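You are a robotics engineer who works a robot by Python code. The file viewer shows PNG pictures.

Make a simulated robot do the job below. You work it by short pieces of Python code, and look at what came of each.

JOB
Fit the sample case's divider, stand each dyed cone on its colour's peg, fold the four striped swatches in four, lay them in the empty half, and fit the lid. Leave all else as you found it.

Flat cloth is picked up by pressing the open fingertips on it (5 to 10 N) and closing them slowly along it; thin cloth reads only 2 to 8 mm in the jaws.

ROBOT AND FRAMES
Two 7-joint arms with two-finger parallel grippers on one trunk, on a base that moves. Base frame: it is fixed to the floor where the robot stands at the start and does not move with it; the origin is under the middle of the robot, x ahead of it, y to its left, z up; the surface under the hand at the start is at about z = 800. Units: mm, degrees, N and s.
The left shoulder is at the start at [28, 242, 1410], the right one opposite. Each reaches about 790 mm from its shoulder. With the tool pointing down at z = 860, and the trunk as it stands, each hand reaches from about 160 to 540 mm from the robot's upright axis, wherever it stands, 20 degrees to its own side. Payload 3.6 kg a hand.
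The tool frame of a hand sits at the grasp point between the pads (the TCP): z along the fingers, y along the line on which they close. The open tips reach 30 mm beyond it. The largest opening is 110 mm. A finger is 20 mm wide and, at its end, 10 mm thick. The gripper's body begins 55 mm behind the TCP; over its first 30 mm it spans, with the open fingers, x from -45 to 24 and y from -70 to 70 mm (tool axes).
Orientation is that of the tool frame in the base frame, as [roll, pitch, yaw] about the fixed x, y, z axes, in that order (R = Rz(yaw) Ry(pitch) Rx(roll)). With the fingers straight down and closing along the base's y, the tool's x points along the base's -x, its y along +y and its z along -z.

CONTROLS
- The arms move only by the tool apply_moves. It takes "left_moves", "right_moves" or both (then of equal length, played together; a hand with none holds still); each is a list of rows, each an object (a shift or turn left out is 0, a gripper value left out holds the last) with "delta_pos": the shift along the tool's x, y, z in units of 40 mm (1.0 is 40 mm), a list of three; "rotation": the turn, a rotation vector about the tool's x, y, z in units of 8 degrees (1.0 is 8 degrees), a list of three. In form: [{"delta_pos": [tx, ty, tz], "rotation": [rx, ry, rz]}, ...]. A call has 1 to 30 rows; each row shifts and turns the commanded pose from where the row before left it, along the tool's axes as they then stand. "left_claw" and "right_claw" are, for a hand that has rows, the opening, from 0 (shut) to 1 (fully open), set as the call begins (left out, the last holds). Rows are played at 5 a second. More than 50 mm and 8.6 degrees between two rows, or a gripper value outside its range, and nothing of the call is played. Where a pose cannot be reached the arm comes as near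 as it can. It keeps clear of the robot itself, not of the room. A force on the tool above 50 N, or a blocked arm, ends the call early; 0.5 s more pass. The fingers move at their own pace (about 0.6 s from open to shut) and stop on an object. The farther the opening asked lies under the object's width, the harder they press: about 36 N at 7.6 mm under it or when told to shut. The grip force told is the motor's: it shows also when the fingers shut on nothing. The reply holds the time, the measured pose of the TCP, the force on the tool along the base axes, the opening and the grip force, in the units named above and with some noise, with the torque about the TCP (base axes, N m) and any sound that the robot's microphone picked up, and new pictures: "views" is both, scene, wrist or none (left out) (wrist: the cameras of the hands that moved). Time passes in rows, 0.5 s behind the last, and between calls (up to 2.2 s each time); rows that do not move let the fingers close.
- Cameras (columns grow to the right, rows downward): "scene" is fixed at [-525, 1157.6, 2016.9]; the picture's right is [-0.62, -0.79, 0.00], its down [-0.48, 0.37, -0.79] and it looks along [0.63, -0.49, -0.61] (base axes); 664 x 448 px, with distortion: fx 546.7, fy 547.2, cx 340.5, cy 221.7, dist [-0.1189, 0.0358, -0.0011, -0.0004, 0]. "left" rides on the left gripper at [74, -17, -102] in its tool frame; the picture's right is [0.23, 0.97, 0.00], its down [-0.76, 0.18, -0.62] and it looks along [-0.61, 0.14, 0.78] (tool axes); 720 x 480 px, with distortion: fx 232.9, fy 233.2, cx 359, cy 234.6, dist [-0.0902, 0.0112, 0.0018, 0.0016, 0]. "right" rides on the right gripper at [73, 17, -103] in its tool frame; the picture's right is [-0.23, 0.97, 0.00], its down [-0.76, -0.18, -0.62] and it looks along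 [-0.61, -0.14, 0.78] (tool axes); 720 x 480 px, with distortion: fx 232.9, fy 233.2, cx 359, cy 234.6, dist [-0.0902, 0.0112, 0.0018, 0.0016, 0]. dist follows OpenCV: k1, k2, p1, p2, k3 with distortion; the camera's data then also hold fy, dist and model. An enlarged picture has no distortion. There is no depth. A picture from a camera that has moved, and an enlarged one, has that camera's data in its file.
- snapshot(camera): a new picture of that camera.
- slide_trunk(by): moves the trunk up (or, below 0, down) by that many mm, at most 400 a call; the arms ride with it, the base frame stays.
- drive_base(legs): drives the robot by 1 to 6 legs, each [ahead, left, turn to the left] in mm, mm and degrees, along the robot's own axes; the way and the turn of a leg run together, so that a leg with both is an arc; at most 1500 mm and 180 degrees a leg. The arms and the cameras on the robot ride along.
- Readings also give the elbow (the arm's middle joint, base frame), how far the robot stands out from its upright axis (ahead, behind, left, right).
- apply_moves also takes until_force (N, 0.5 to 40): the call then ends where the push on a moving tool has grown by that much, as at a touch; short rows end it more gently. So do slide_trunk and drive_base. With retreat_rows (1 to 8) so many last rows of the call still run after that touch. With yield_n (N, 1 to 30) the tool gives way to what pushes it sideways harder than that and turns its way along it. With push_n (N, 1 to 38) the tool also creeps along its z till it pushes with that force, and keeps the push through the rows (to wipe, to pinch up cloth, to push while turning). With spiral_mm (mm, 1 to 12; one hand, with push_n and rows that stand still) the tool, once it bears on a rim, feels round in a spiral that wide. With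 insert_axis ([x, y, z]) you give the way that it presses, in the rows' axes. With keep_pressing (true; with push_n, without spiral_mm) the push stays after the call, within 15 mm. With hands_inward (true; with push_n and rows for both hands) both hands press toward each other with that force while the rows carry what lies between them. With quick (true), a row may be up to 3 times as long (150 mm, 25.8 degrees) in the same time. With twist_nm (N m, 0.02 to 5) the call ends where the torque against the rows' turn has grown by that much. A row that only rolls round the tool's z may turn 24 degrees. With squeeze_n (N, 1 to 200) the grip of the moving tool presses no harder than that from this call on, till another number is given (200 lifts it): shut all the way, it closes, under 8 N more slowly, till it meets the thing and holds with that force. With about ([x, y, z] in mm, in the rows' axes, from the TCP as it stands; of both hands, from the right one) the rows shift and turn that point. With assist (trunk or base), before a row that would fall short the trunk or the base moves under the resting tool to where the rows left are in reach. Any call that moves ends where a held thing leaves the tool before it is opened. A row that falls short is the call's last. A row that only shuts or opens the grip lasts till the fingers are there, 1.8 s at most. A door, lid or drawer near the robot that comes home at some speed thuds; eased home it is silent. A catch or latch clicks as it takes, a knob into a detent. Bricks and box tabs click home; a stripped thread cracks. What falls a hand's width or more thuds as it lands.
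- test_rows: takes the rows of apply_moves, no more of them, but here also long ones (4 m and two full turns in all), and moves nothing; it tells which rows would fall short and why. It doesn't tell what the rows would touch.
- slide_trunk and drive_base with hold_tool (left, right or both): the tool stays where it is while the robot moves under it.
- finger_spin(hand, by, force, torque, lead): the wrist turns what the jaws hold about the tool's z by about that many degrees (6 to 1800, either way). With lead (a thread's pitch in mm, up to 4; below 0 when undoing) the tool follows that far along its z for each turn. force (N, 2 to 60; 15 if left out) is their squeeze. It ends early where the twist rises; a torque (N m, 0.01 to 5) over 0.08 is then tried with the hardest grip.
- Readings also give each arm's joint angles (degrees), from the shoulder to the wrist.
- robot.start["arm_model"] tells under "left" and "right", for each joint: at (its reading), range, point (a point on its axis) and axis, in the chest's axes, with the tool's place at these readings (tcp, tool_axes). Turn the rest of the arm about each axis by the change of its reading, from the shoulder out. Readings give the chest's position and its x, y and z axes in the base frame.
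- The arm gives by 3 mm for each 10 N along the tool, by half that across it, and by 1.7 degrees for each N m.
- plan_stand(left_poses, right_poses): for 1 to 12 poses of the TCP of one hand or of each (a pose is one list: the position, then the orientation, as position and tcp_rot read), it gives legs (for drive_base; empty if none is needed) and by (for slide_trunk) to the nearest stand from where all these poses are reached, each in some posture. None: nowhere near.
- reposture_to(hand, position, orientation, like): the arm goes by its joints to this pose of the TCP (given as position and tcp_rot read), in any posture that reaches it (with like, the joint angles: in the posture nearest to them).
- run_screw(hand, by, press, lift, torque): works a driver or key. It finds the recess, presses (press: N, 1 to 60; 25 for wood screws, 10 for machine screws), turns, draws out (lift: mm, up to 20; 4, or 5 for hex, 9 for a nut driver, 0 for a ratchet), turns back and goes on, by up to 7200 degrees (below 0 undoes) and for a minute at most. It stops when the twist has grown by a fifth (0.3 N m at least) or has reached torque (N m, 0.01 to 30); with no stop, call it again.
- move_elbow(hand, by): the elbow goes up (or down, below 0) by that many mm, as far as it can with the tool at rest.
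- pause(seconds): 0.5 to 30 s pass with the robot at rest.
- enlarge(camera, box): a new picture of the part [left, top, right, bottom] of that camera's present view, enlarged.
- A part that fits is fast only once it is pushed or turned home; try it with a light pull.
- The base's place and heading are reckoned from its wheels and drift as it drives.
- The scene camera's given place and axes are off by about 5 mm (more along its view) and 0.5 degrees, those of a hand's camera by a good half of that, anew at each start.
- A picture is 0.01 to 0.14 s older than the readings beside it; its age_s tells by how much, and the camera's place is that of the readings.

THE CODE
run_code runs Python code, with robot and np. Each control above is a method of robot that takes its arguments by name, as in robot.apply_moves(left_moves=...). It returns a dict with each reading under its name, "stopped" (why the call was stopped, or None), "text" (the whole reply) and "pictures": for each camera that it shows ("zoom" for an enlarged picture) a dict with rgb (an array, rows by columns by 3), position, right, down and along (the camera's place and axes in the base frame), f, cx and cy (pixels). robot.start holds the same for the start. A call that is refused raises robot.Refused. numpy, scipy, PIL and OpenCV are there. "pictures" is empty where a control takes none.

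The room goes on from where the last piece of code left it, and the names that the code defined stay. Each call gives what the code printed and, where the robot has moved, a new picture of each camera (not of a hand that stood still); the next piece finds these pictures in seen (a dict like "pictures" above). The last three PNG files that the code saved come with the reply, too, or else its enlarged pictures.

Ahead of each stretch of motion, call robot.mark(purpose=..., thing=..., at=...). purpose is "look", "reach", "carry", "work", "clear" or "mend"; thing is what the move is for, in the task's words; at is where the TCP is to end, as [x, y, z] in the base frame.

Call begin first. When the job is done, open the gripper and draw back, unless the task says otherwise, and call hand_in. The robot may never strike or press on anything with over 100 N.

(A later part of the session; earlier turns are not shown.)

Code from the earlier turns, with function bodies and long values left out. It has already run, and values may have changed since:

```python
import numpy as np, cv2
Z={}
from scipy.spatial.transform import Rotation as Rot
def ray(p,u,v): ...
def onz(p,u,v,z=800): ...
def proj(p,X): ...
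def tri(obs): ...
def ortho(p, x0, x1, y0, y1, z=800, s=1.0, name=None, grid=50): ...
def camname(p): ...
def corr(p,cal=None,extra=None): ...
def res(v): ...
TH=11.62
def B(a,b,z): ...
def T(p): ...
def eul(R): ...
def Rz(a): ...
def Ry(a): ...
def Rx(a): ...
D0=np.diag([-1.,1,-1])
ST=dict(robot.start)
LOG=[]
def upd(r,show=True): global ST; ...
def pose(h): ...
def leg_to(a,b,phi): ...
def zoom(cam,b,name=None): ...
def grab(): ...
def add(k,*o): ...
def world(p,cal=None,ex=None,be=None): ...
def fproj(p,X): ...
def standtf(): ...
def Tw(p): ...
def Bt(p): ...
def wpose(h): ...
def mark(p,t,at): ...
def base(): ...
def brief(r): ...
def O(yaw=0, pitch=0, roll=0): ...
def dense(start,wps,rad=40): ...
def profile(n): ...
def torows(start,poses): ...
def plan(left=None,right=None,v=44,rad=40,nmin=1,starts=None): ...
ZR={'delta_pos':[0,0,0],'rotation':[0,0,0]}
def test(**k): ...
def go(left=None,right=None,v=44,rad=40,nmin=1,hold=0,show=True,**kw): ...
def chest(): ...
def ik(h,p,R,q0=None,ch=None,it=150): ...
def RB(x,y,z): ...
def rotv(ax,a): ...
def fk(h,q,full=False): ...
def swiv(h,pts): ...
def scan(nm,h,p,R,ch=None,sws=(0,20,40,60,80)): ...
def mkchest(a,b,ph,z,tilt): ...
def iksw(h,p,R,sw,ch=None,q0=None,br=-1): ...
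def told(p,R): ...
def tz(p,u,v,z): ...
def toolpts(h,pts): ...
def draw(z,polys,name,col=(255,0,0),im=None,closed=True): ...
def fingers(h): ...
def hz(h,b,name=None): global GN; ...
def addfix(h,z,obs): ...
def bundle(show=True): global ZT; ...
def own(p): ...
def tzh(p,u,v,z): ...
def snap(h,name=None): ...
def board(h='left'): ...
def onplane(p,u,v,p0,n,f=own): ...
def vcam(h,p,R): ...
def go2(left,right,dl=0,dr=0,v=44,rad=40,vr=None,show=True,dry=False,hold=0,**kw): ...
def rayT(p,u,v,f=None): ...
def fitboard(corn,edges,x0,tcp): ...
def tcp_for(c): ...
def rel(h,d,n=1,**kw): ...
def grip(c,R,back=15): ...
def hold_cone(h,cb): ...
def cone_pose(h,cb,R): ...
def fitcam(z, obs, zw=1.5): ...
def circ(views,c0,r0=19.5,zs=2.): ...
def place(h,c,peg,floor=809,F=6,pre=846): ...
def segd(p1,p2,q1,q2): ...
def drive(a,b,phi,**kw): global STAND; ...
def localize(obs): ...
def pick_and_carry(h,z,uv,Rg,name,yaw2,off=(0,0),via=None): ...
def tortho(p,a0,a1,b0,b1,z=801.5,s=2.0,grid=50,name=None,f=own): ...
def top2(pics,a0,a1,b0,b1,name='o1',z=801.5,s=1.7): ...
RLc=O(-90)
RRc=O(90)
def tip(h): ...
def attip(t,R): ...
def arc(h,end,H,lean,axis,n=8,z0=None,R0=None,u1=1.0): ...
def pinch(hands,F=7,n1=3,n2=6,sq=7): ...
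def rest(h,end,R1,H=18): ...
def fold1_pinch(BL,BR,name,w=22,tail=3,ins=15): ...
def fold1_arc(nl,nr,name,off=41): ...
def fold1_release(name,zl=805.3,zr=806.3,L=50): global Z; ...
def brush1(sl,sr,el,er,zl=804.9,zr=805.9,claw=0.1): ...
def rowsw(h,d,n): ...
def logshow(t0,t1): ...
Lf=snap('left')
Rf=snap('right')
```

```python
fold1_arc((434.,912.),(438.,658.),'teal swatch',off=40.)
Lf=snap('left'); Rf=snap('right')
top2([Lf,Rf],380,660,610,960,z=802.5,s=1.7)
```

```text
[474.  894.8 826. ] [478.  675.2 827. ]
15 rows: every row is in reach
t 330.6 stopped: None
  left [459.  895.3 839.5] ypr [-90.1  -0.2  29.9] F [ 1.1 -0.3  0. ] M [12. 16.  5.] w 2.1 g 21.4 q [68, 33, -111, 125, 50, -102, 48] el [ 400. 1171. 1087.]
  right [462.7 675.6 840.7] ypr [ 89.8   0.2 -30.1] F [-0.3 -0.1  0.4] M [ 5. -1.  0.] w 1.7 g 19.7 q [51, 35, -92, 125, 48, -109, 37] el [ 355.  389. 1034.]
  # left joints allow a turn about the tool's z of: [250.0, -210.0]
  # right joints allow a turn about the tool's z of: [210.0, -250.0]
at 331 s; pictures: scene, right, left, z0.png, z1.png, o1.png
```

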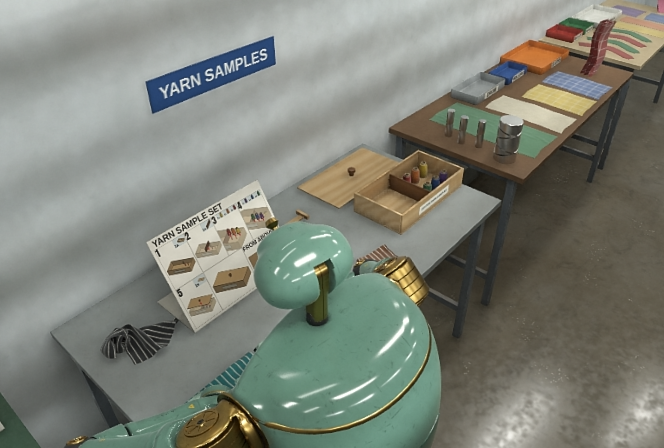

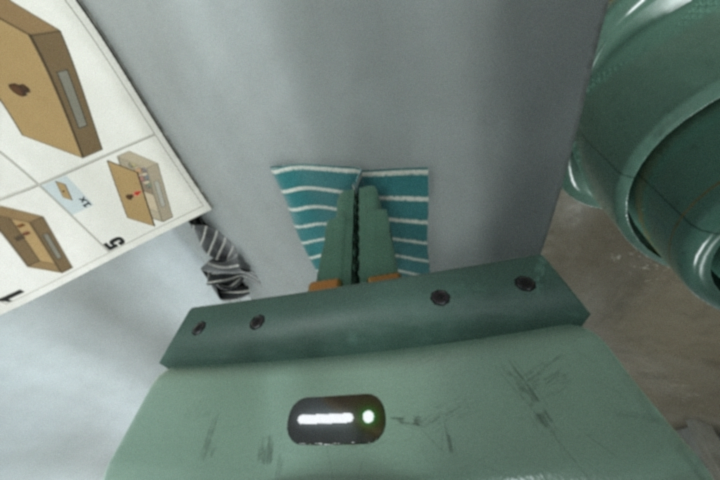

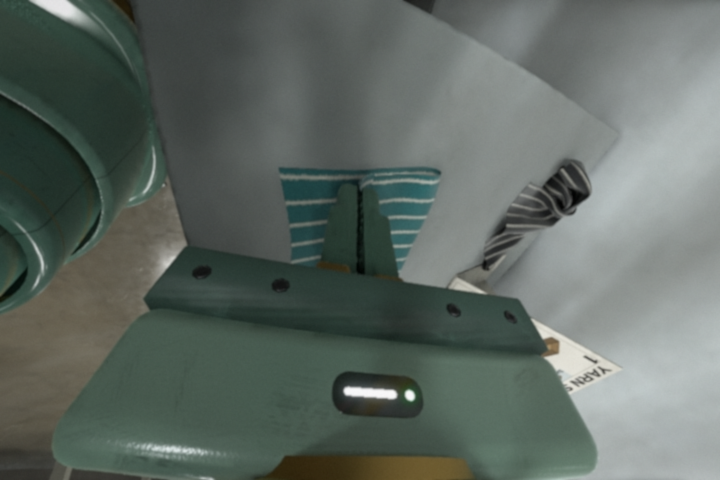

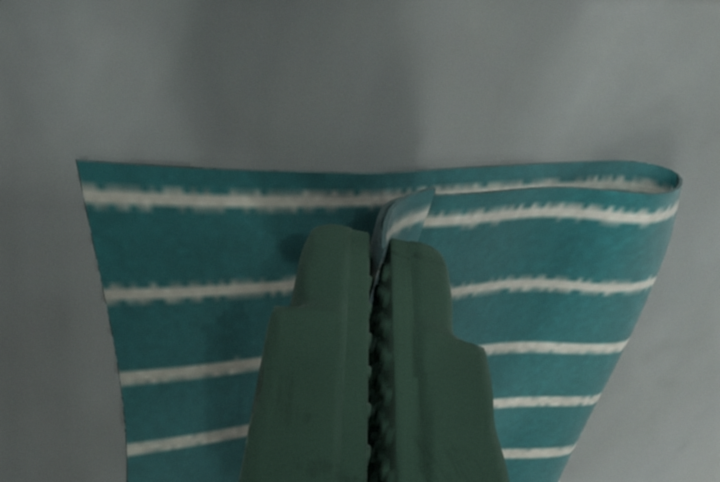

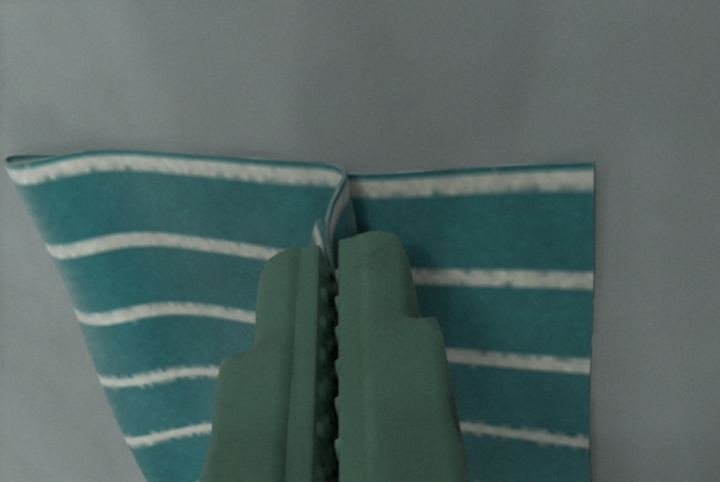

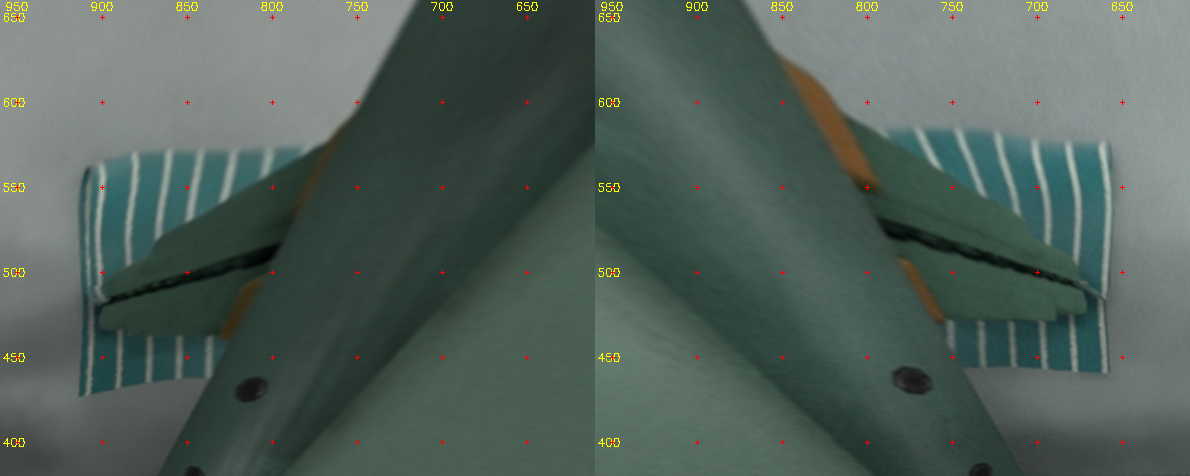

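```python
tl,tr=tip('left'),tip('right'); print(tl,tr)
mark('work','teal swatch hem',[500,872,860])
r=upd(robot.apply_moves(left_moves=[ZR]*2,right_moves=[ZR]*2,left_claw=0.25,right_claw=0.25,squeeze_n=200),False)
r=go(left=[attip(tl+[-4,0,16],O(-90,0,20)),attip((500,872,832),RLc)],right=[attip(tr+[-4,0,16],O(90,0,-20)),attip((502,698,833),RRc)],v=20,rad=8)
Z['La']=hz('left',[240,130,450,270],'z0'); Z['Ra']=hz('right',[270,130,480,270],'z1')
Lf=snap('left'); Rf=snap('right')
top2([Lf,Rf],380,620,630,940,z=803,s=1.9)
```

```text
[473.9 895.2 813.5] [477.8 675.4 814.7]
t 334.2 stopped: None
  left [500.4 872.6 861.5] ypr [-90.1   0.1  -0.3] F [ 0.6 -0.7  0.4] M [16.  9.  3.] w 27.2 g 0.0 q [77, 27, -100, 105, 96, -92, 19] el [ 435. 1143. 1129.]
  right [502.2 698.  862.2] ypr [90.2  0.1  0.1] F [-0.2 -0.1  0.2] M [ 1. -3.  0.] w 27.7 g 0.1 q [63, 27, -82, 105, 94, -109, 21] el [ 408.  425. 1071.]
  # left joints allow a turn about the tool's z of: [190.0, -150.0]
  # right joints allow a turn about the tool's z of: [150.0, -190.0]
at 334 s; pictures: scene, right, left, z0.png, z1.png, o1.png
```

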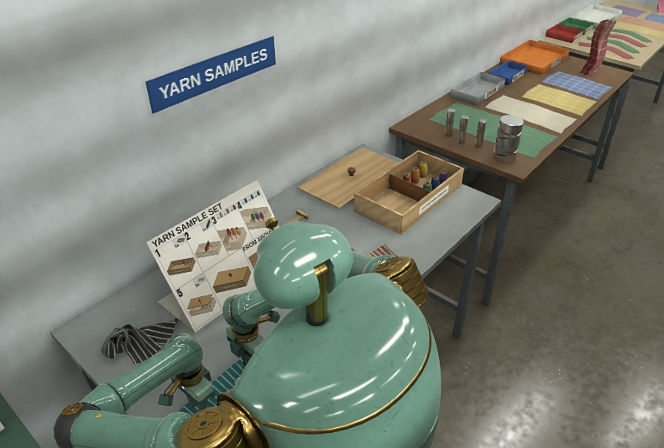

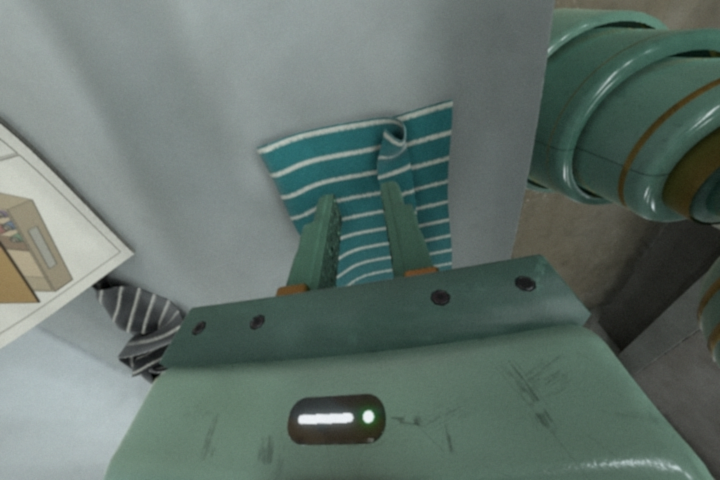

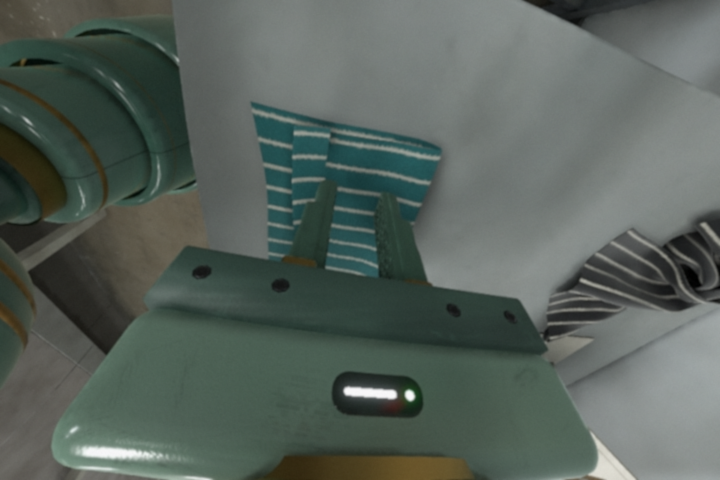

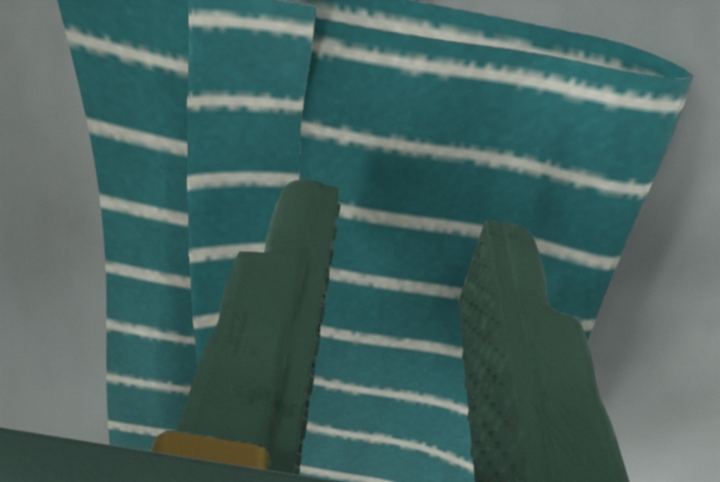

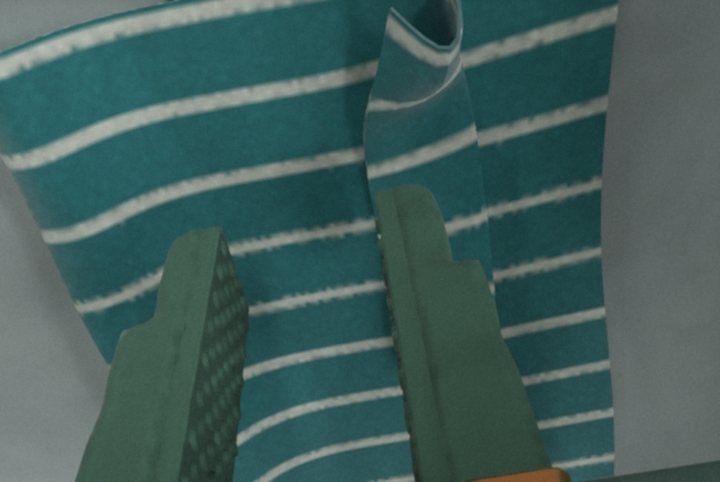

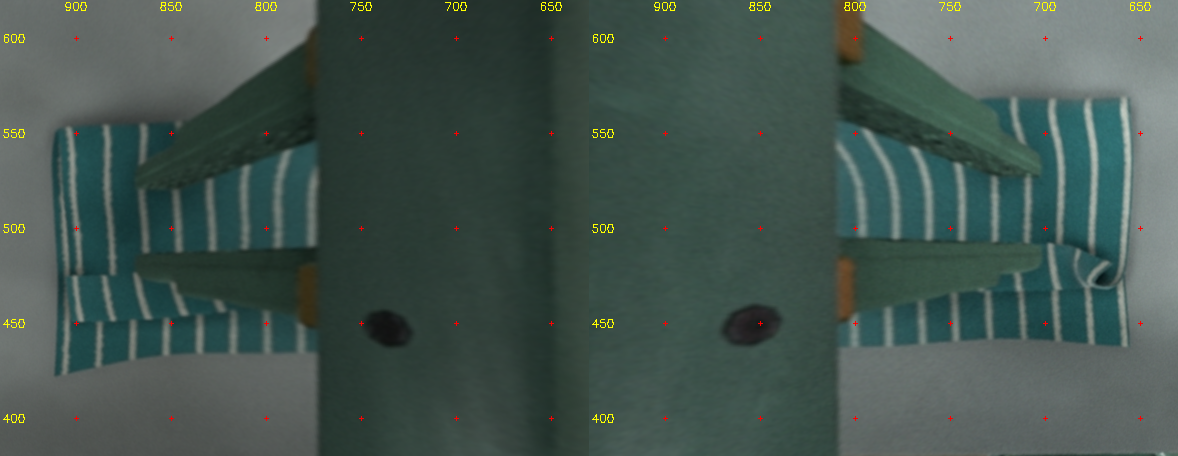

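```python
RL1=O(-90,0,-1.2); RR1=O(90,0,1.2)
mark('work','teal swatch hem',[490,872,835])
r=go(left=[attip((492,872,818),RL1),attip((491,872,808),RL1)],right=[attip((508,698,819),RR1),attip((507,698,809),RR1)],v=8,rad=4,left_claw=0.0,right_claw=0.0,show=False)
r=upd(robot.apply_moves(left_moves=[ZR]*3,right_moves=[ZR]*3,push_n=3))
print(tip('left'),tip('right'))
Z['La']=hz('left',[260,130,450,250],'z0'); Z['Ra']=hz('right',[270,130,460,250],'z1')
```

```text
t 336.5 stopped: None
  left [491.6 871.4 835.2] ypr [-90.1  -0.2  -0.8] F [ 0.4 -0.8  0.7] M [19.  7.  3.] w 0.0 g 27.2 q [74, 27, -101, 104, 92, -89, 18] el [ 429. 1140. 1112.]
  right [507.7 697.6 836.2] ypr [90.2 -0.3  1.2] F [-0.3  0.2  0.1] M [-2. -5. -1.] w 0.0 g 27.9 q [60, 26, -82, 100, 91, -105, 15] el [ 402.  431. 1058.]
  # left joints allow a turn about the tool's z of: [190.0, -150.0]
  # right joints allow a turn about the tool's z of: [150.0, -180.0]
[491.2 871.3 805.2] [507.1 697.8 806.2]
at 337 s; pictures: scene, right, left, z0.png, z1.png
```

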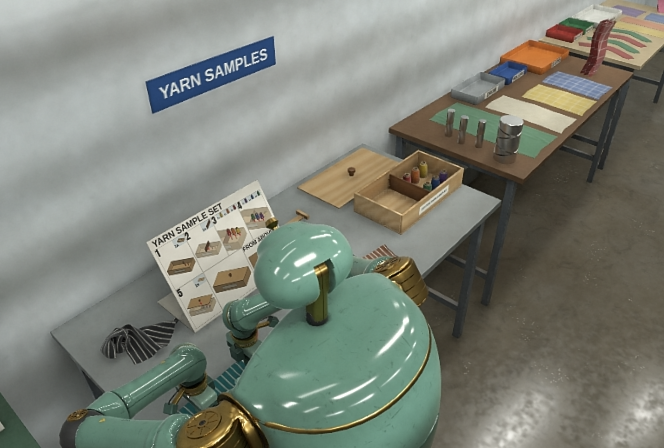

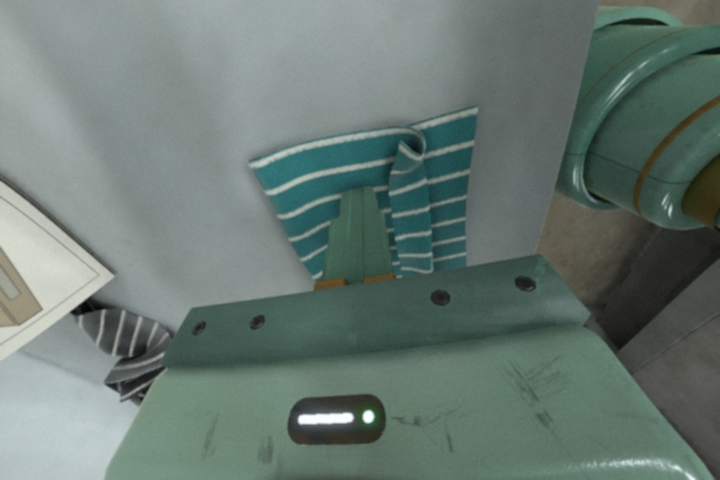

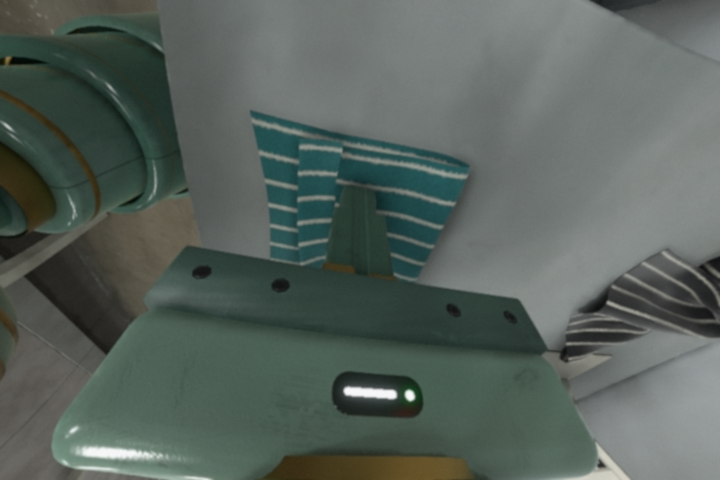

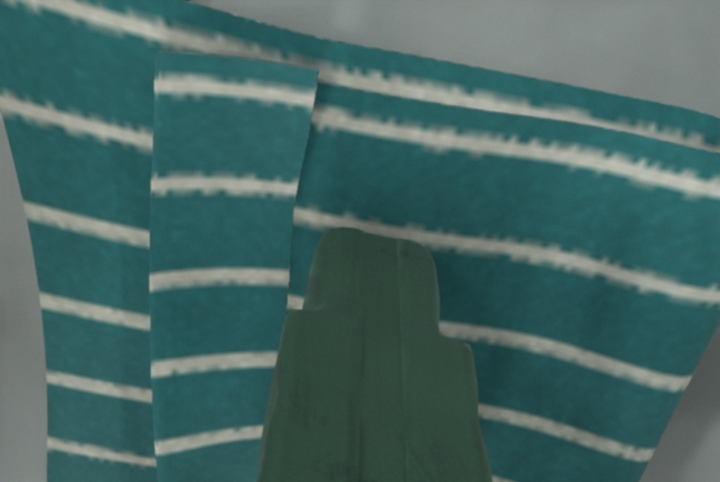

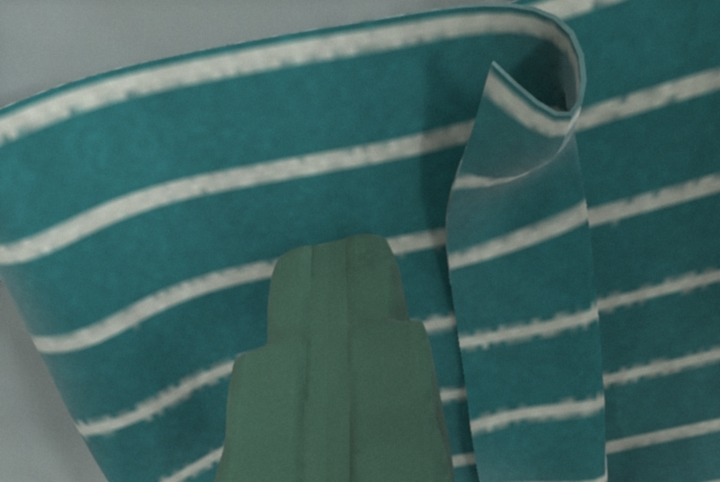

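```python
r=upd(robot.apply_moves(left_moves=[ZR]*3,right_moves=[ZR]*3,push_n=4))
print(tip('left'),tip('right'))
if min(r['left_ft_force'][2],r['right_ft_force'][2])>1.5:
    Lm=rowsw('left',[-34,0,0],1)+[ZR]*2; Rm=rowsw('right',[-36,0,0],1)+[ZR]*2
    r=upd(robot.apply_moves(left_moves=Lm,right_moves=Rm,left_claw=68/110,right_claw=72/110))
    Lf=snap('left'); Rf=snap('right')
    top2([Lf,Rf],380,620,630,940,z=803,s=1.9)
```

```text
t 337.5 stopped: None
  left [491.4 871.7 833. ] ypr [-90.1  -0.2  -0.7] F [-0.1  0.   4.4] M [17.  4.  4.] w 0.0 g 27.3 q [74, 27, -101, 103, 91, -89, 18] el [ 428. 1141. 1111.]
  right [507.5 698.2 833.7] ypr [90.2 -0.3  1. ] F [ 0.  -0.3  3.8] M [-6. -8. -1.] w 0.0 g 27.7 q [60, 26, -82, 100, 90, -105, 15] el [ 401.  432. 1057.]
  # left joints allow a turn about the tool's z of: [190.0, -150.0]
  # right joints allow a turn about the tool's z of: [150.0, -180.0]
[491.  871.6 803. ] [507.  698.3 803.7]
t 338.2 stopped: None
  left [457.3 871.3 833.4] ypr [-89.7  -0.3  -0.9] F [-0.1 -1.1  4.7] M [17. -4.  1.] w 67.8 g 0.0 q [73, 28, -103, 110, 89, -90, 25] el [ 424. 1147. 1108.]
  right [471.5 698.6 834. ] ypr [90.1 -0.4  0.9] F [-1.1  0.1  4.7] M [  0. -17.  -1.] w 71.8 g 0.1 q [58, 28, -84, 107, 89, -106, 22] el [ 393.  421. 1053.]
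  # left joints allow a turn about the tool's z of: [190.0, -140.0]
  # right joints allow a turn about the tool's z of: [150.0, -190.0]
at 338 s; pictures: scene, right, left, o1.png
```

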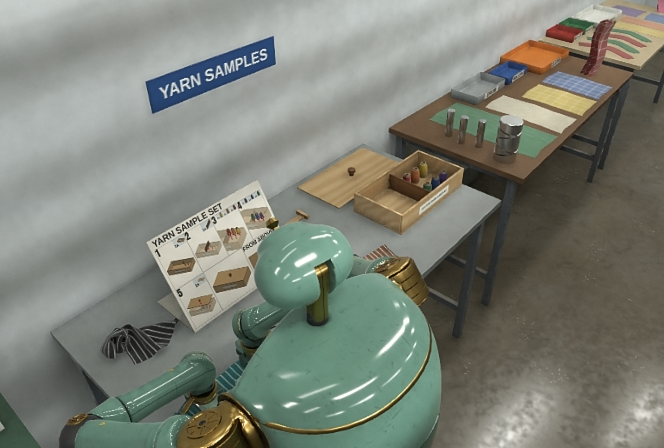

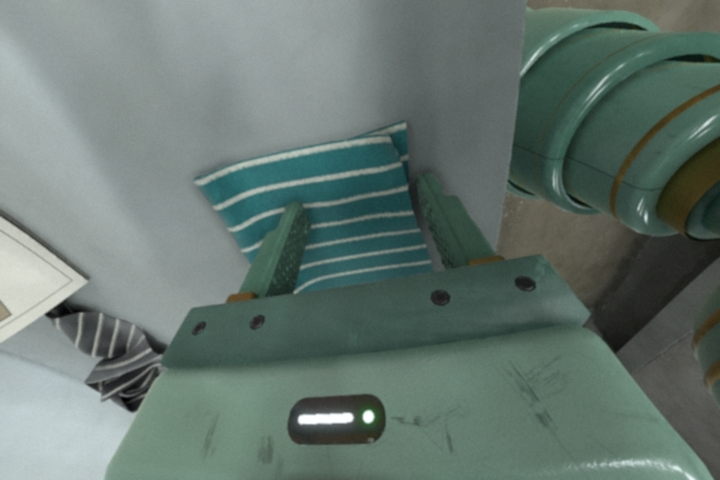

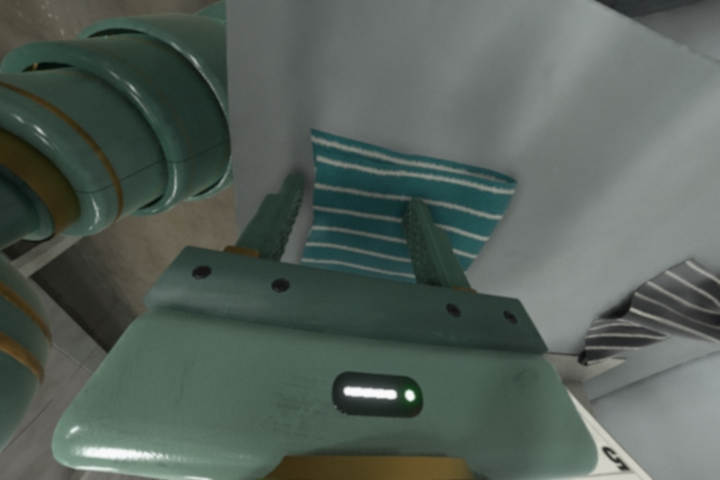

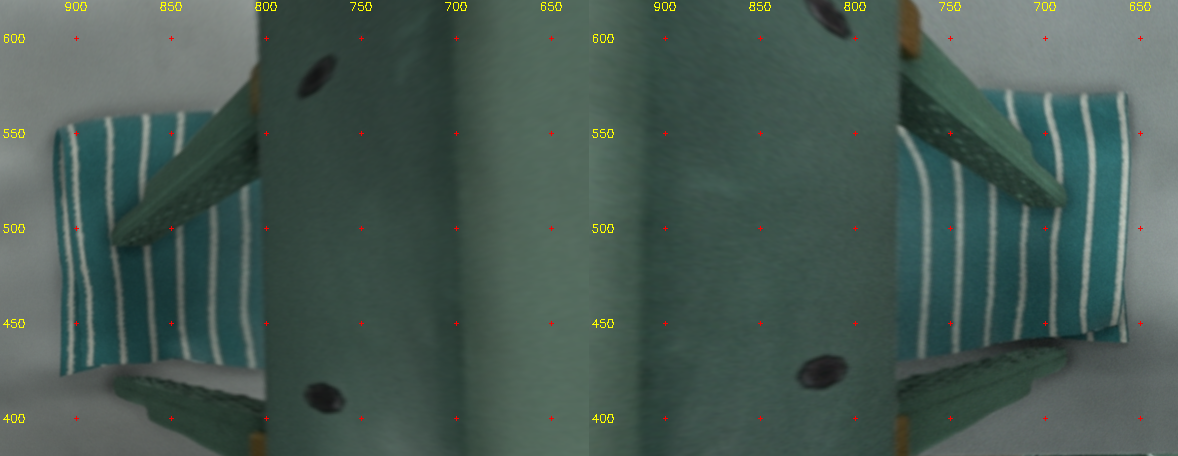

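```python
tl,tr=tip('left'),tip('right')
RFl=O(-180,10); RNr=O(0,10)
WL=[attip(tl+[0,0,25],O(-90)),attip((530,840,850),O(-125,4)),attip((565,750,845),O(-165,9)),attip((560,690,822),RFl)]
WR=[attip(tr+[0,0,25],O(90)),attip((462,680,845),O(45,5)),attip((458,680,835),O(5,10)),attip((462,683,820),RNr)]
print(go2(WL,WR,dry=True,v=36,rad=25))
print(test(left=WL+[attip((553,683,809),RFl)],right=WR+[attip((467,683,809),RNr)],v=36,rad=25))
```

```text
17 every row is in reach
True
17 rows: every row is in reach
every row is in reach
at 338 s; pictures: scene
```

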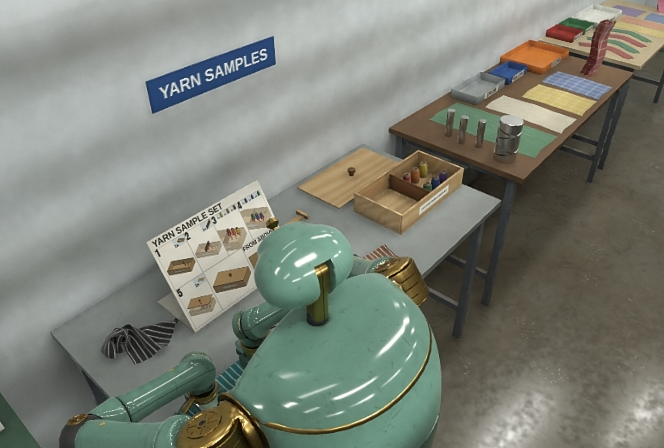

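```python
mark('reach','teal swatch',WL[-1][0])
r=go(left=WL,right=WR,v=36,rad=25)
Lf=snap('left'); Rf=snap('right')
top2([Lf,Rf],400,620,620,940,z=803,s=1.9)
```

```text
t 342.8 stopped: None
  left [564.9 690.1 849.5] ypr [179.8 -10.   -0.3] F [ 0.1 -1.7 -0.4] M [27.  3.  1.] w 68.0 g 0.1 q [72, -16, -88, 41, 107, -101, -92] el [ 428.  913. 1108.]
  right [456.3 682.6 847.9] ypr [-0.1 -9.6 -0.3] F [-0.2 -0.6  0.4] M [ 6. -5. -2.] w 72.0 g 0.0 q [55, 32, -85, 119, 78, -110, 121] el [ 375.  399. 1048.]
  # left joints allow a turn about the tool's z of: [80.0, -270.0]
  # right joints allow a turn about the tool's z of: [50.0, -300.0]
at 343 s; pictures: scene, right, left, o1.png
```

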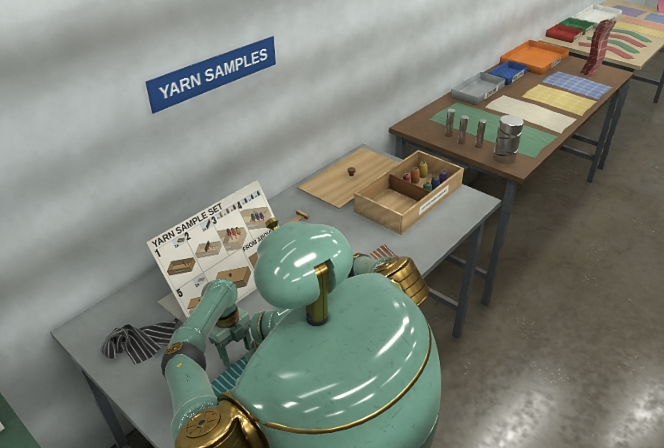

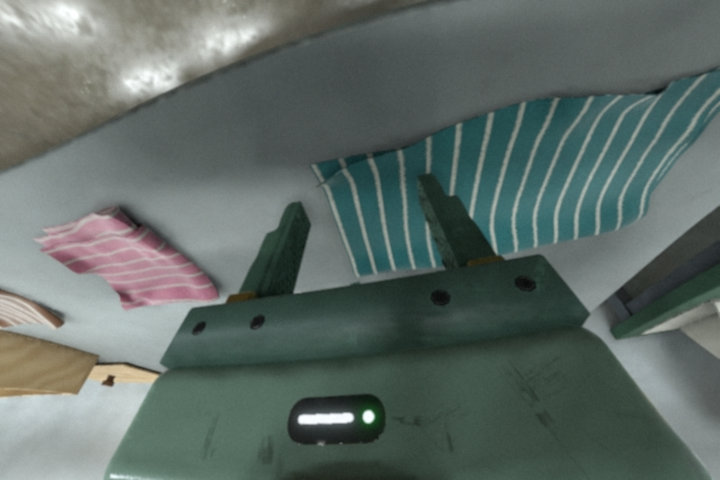

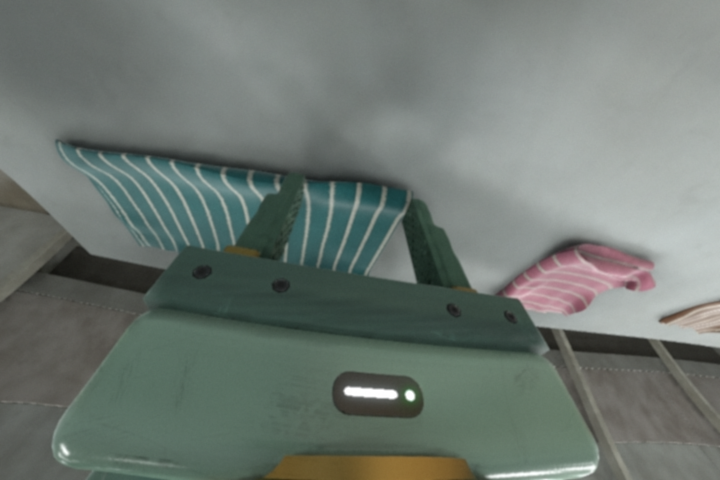

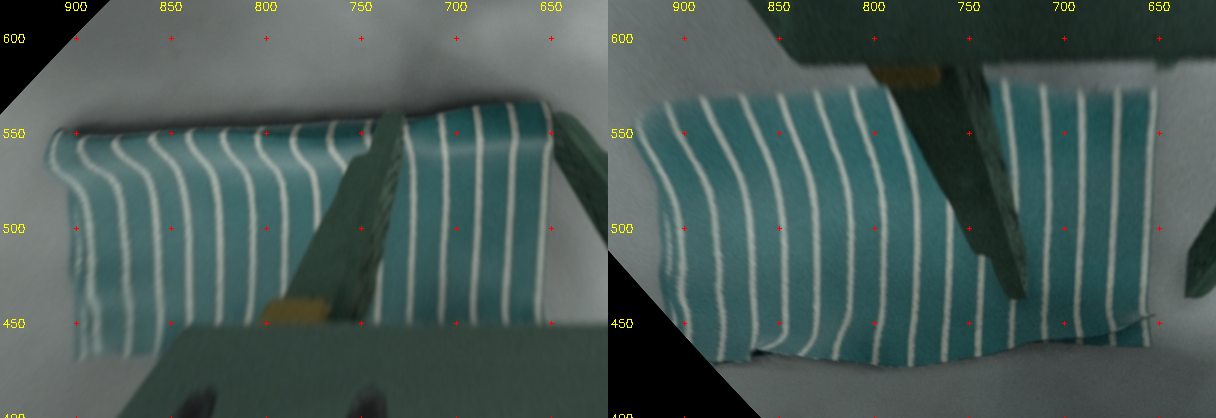

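```python
WL=[attip((551,684,814),RFl),attip((548,682,809),RFl)]; WR=[attip((460,683,812),RNr),attip((460,683,808),RNr)]
if 'fall short' not in test(left=WL,right=WR,v=6,rad=3):
    r=go(left=WL,right=WR,v=6,rad=3,left_claw=43/110,right_claw=43/110,squeeze_n=200,show=False)
    mark('work','teal swatch',WL[-1][0])
    r=pinch(['left','right'],F=8,n1=4,n2=8)
    Z['La']=hz('left',[270,130,450,250],'z0'); Z['Ra']=hz('right',[270,130,450,250],'z1')
    Lf=snap('left'); Rf=snap('right')
    top2([Lf,Rf],400,620,620,940,z=803,s=1.9)
```

```text
5 rows: every row is in reach
t 349.7 stopped: None
  left [552.1 680.3 834.3] ypr [179.9 -10.3   0.3] F [-1.2 -2.3  7.1] M [26.  2.  0.] w 7.0 g 8.4 q [69, -17, -88, 40, 105, -98, -93] el [ 421.  906. 1099.]
  right [455.9 683.8 834.8] ypr [ -0.1 -10.3   0.1] F [-0.9 -1.4  9.9] M [ 5. -0. -3.] w 2.5 g 8.2 q [53, 32, -85, 118, 74, -108, 118] el [ 370.  400. 1041.]
  # left joints allow a turn about the tool's z of: [80.0, -270.0]
  # right joints allow a turn about the tool's z of: [100.0, -300.0]
at 350 s; pictures: scene, right, left, z0.png, z1.png, o1.png
```

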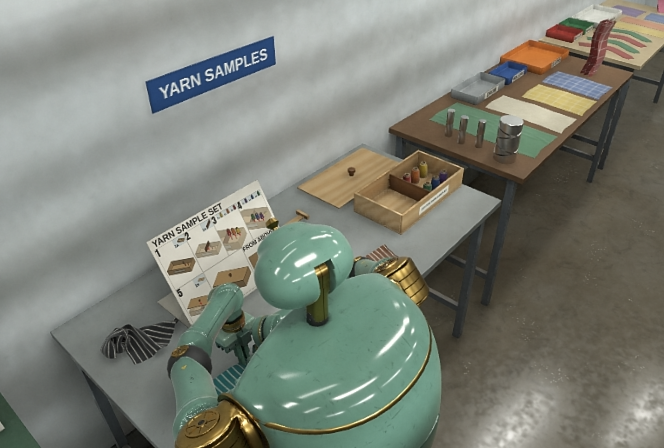

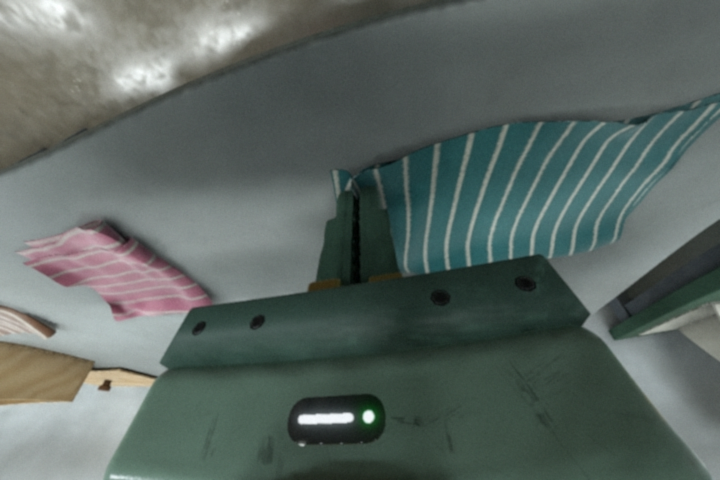

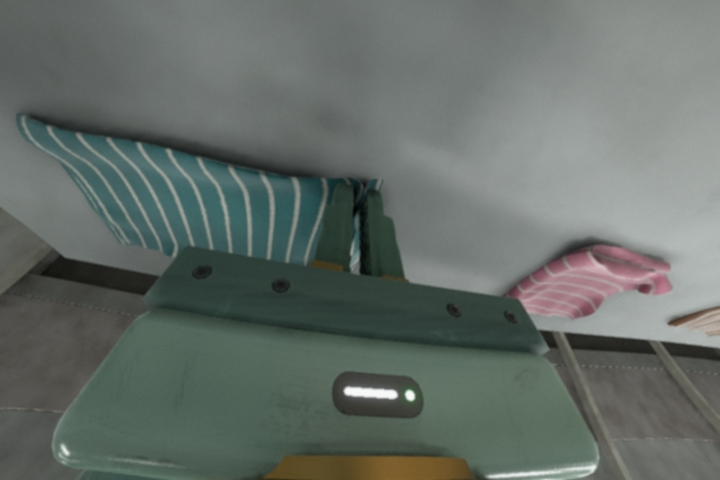

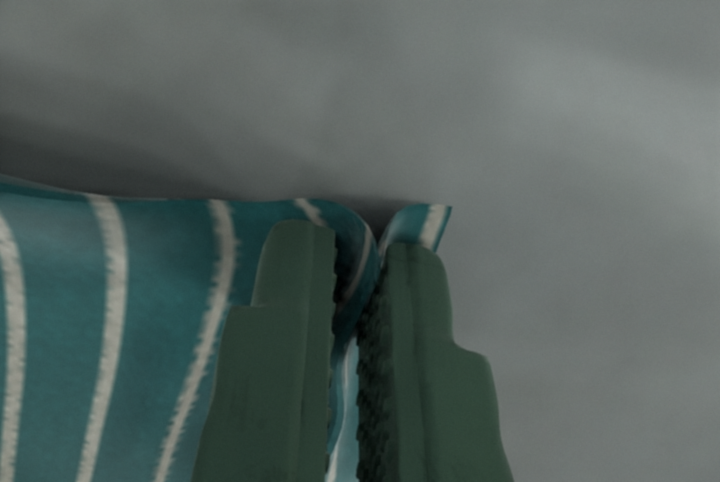

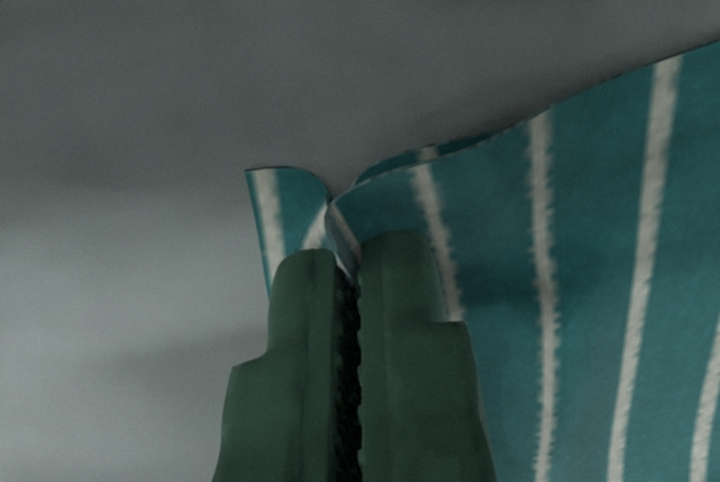

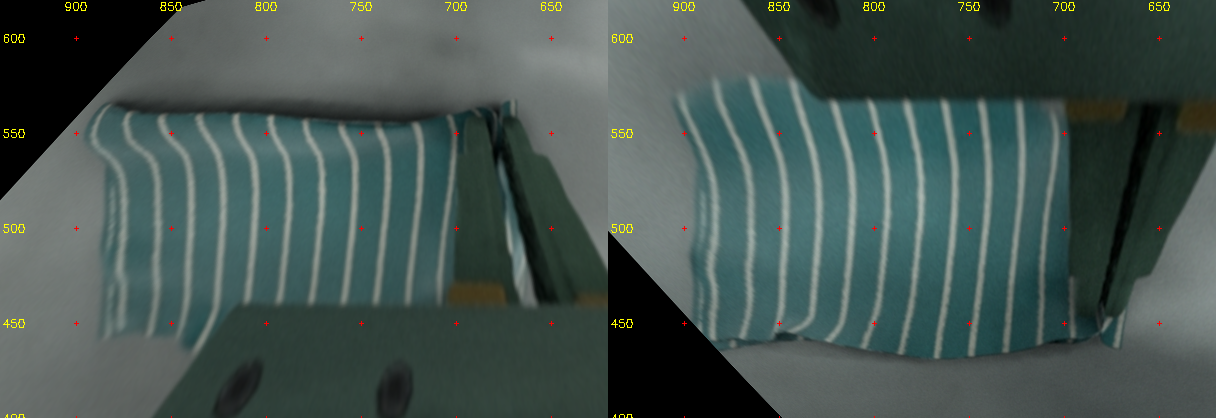

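```python
print(ST['time'], tip('left'), tip('right'))
tl,tr=tip('left'),tip('right')
el=np.array([tl[0]+1,832.,826.]); er=np.array([tr[0]+1,836.,825.])
WL=arc('left',el,56,12,(-1,0,0),n=9); WR=arc('right',er,56,12,(-1,0,0),n=9)
WL.append(attip(el-[0,0,10],WL[-1][1])); WR.append(attip(er-[0,0,10],WR[-1][1]))
if 'fall short' not in test(left=WL,right=WR,v=22,rad=15):
    mark('work','teal swatch',WL[-1][0])
    r=go(left=WL[:3],right=WR[:3],v=18,rad=15,squeeze_n=25,left_claw=0.0,right_claw=0.0)
    Z['La']=hz('left',[200,100,470,280],'z0'); Z['Ra']=hz('right',[250,100,520,280],'z1')
```

```text
349.7 [546.8 680.1 804.8] [461.3 683.9 805.3]
13 rows: every row is in reach
t 351.4 stopped: None
  left [552.  721.  884.5] ypr [179.5 -10.2   3.3] F [-0.  -2.  -0.6] M [30.  7. -2.] w 2.9 g 22.4 q [73, -2, -86, 65, 110, -104, -82] el [ 449.  984. 1109.]
  right [455.9 723.4 885.3] ypr [  0.6 -10.1  -3. ] F [ 0.1 -0.5  0.5] M [ 7. -6. -2.] w 2.3 g 20.0 q [62, 24, -87, 118, 89, -122, 133] el [ 411.  444. 1063.]
  # left joints allow a turn about the tool's z of: [90.0, -280.0]
  # right joints allow a turn about the tool's z of: [40.0, -300.0]
at 351 s; pictures: scene, right, left, z0.png, z1.png
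```

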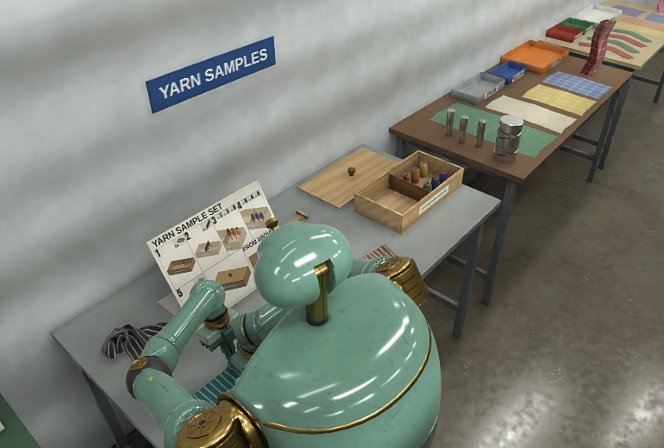

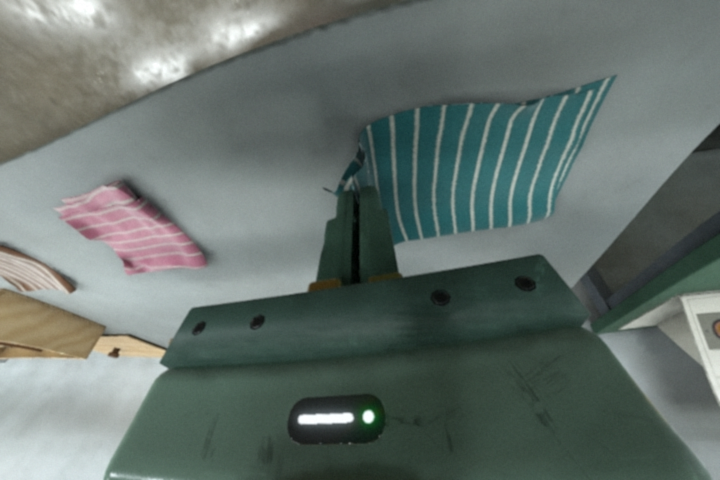

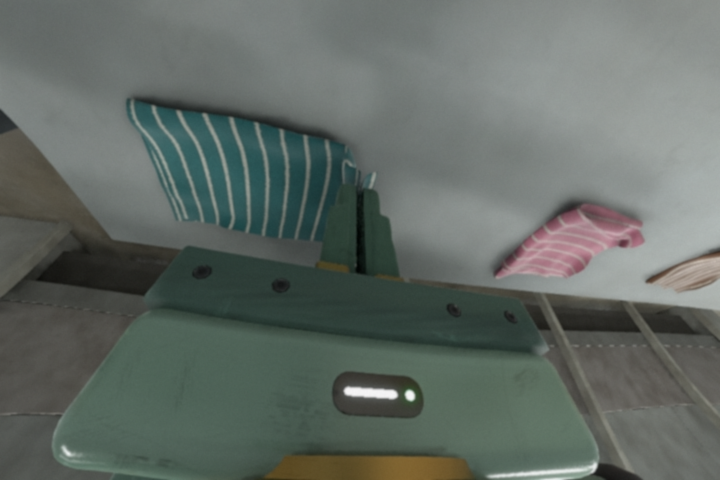

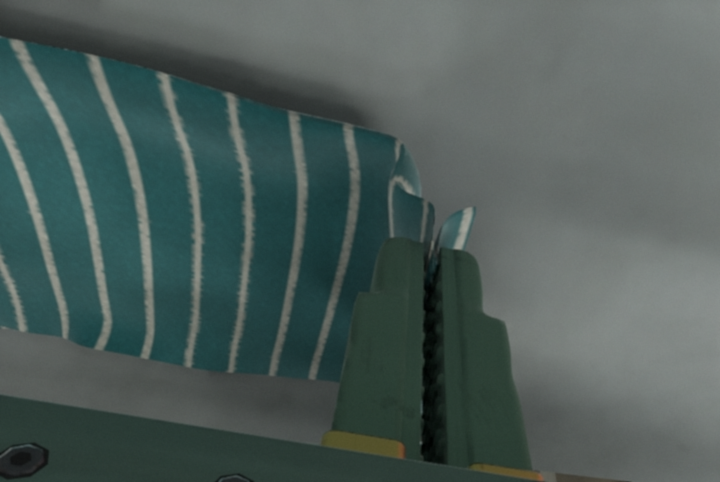

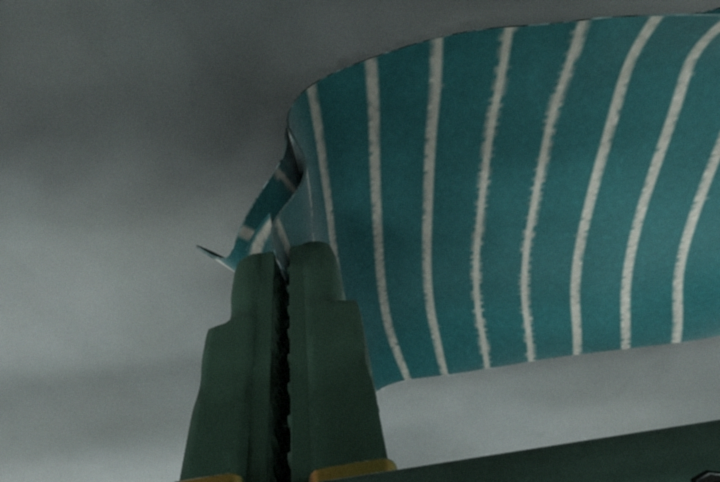

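```python
r=go(left=WL[3:],right=WR[3:],v=20,rad=15)
Z['La']=hz('left',[230,110,470,270],'z0'); Z['Ra']=hz('right',[250,90,490,250],'z1')
Lf=snap('left'); Rf=snap('right')
top2([Lf,Rf],400,620,720,930,z=804,s=2.4)
```

```text
t 353.9 stopped: None
  left [553.3 839.  844.6] ypr [177.9 -10.2  12.3] F [-0.  -1.1  0. ] M [19.  4. -1.] w 2.9 g 22.6 q [64, 21, -79, 82, 104, -95, -95] el [ 419. 1110. 1072.]
  right [457.3 841.9 844.3] ypr [  2.1 -10.2 -11.8] F [-0.4 -0.2  1.4] M [ 2. -5. -3.] w 2.3 g 20.4 q [62, -4, -94, 88, 90, -125, 136] el [ 419.  591. 1054.]
  # left joints allow a turn about the tool's z of: [80.0, -300.0]
  # right joints allow a turn about the tool's z of: [30.0, -300.0]
at 354 s; pictures: scene, right, left, z0.png, z1.png, o1.png
```

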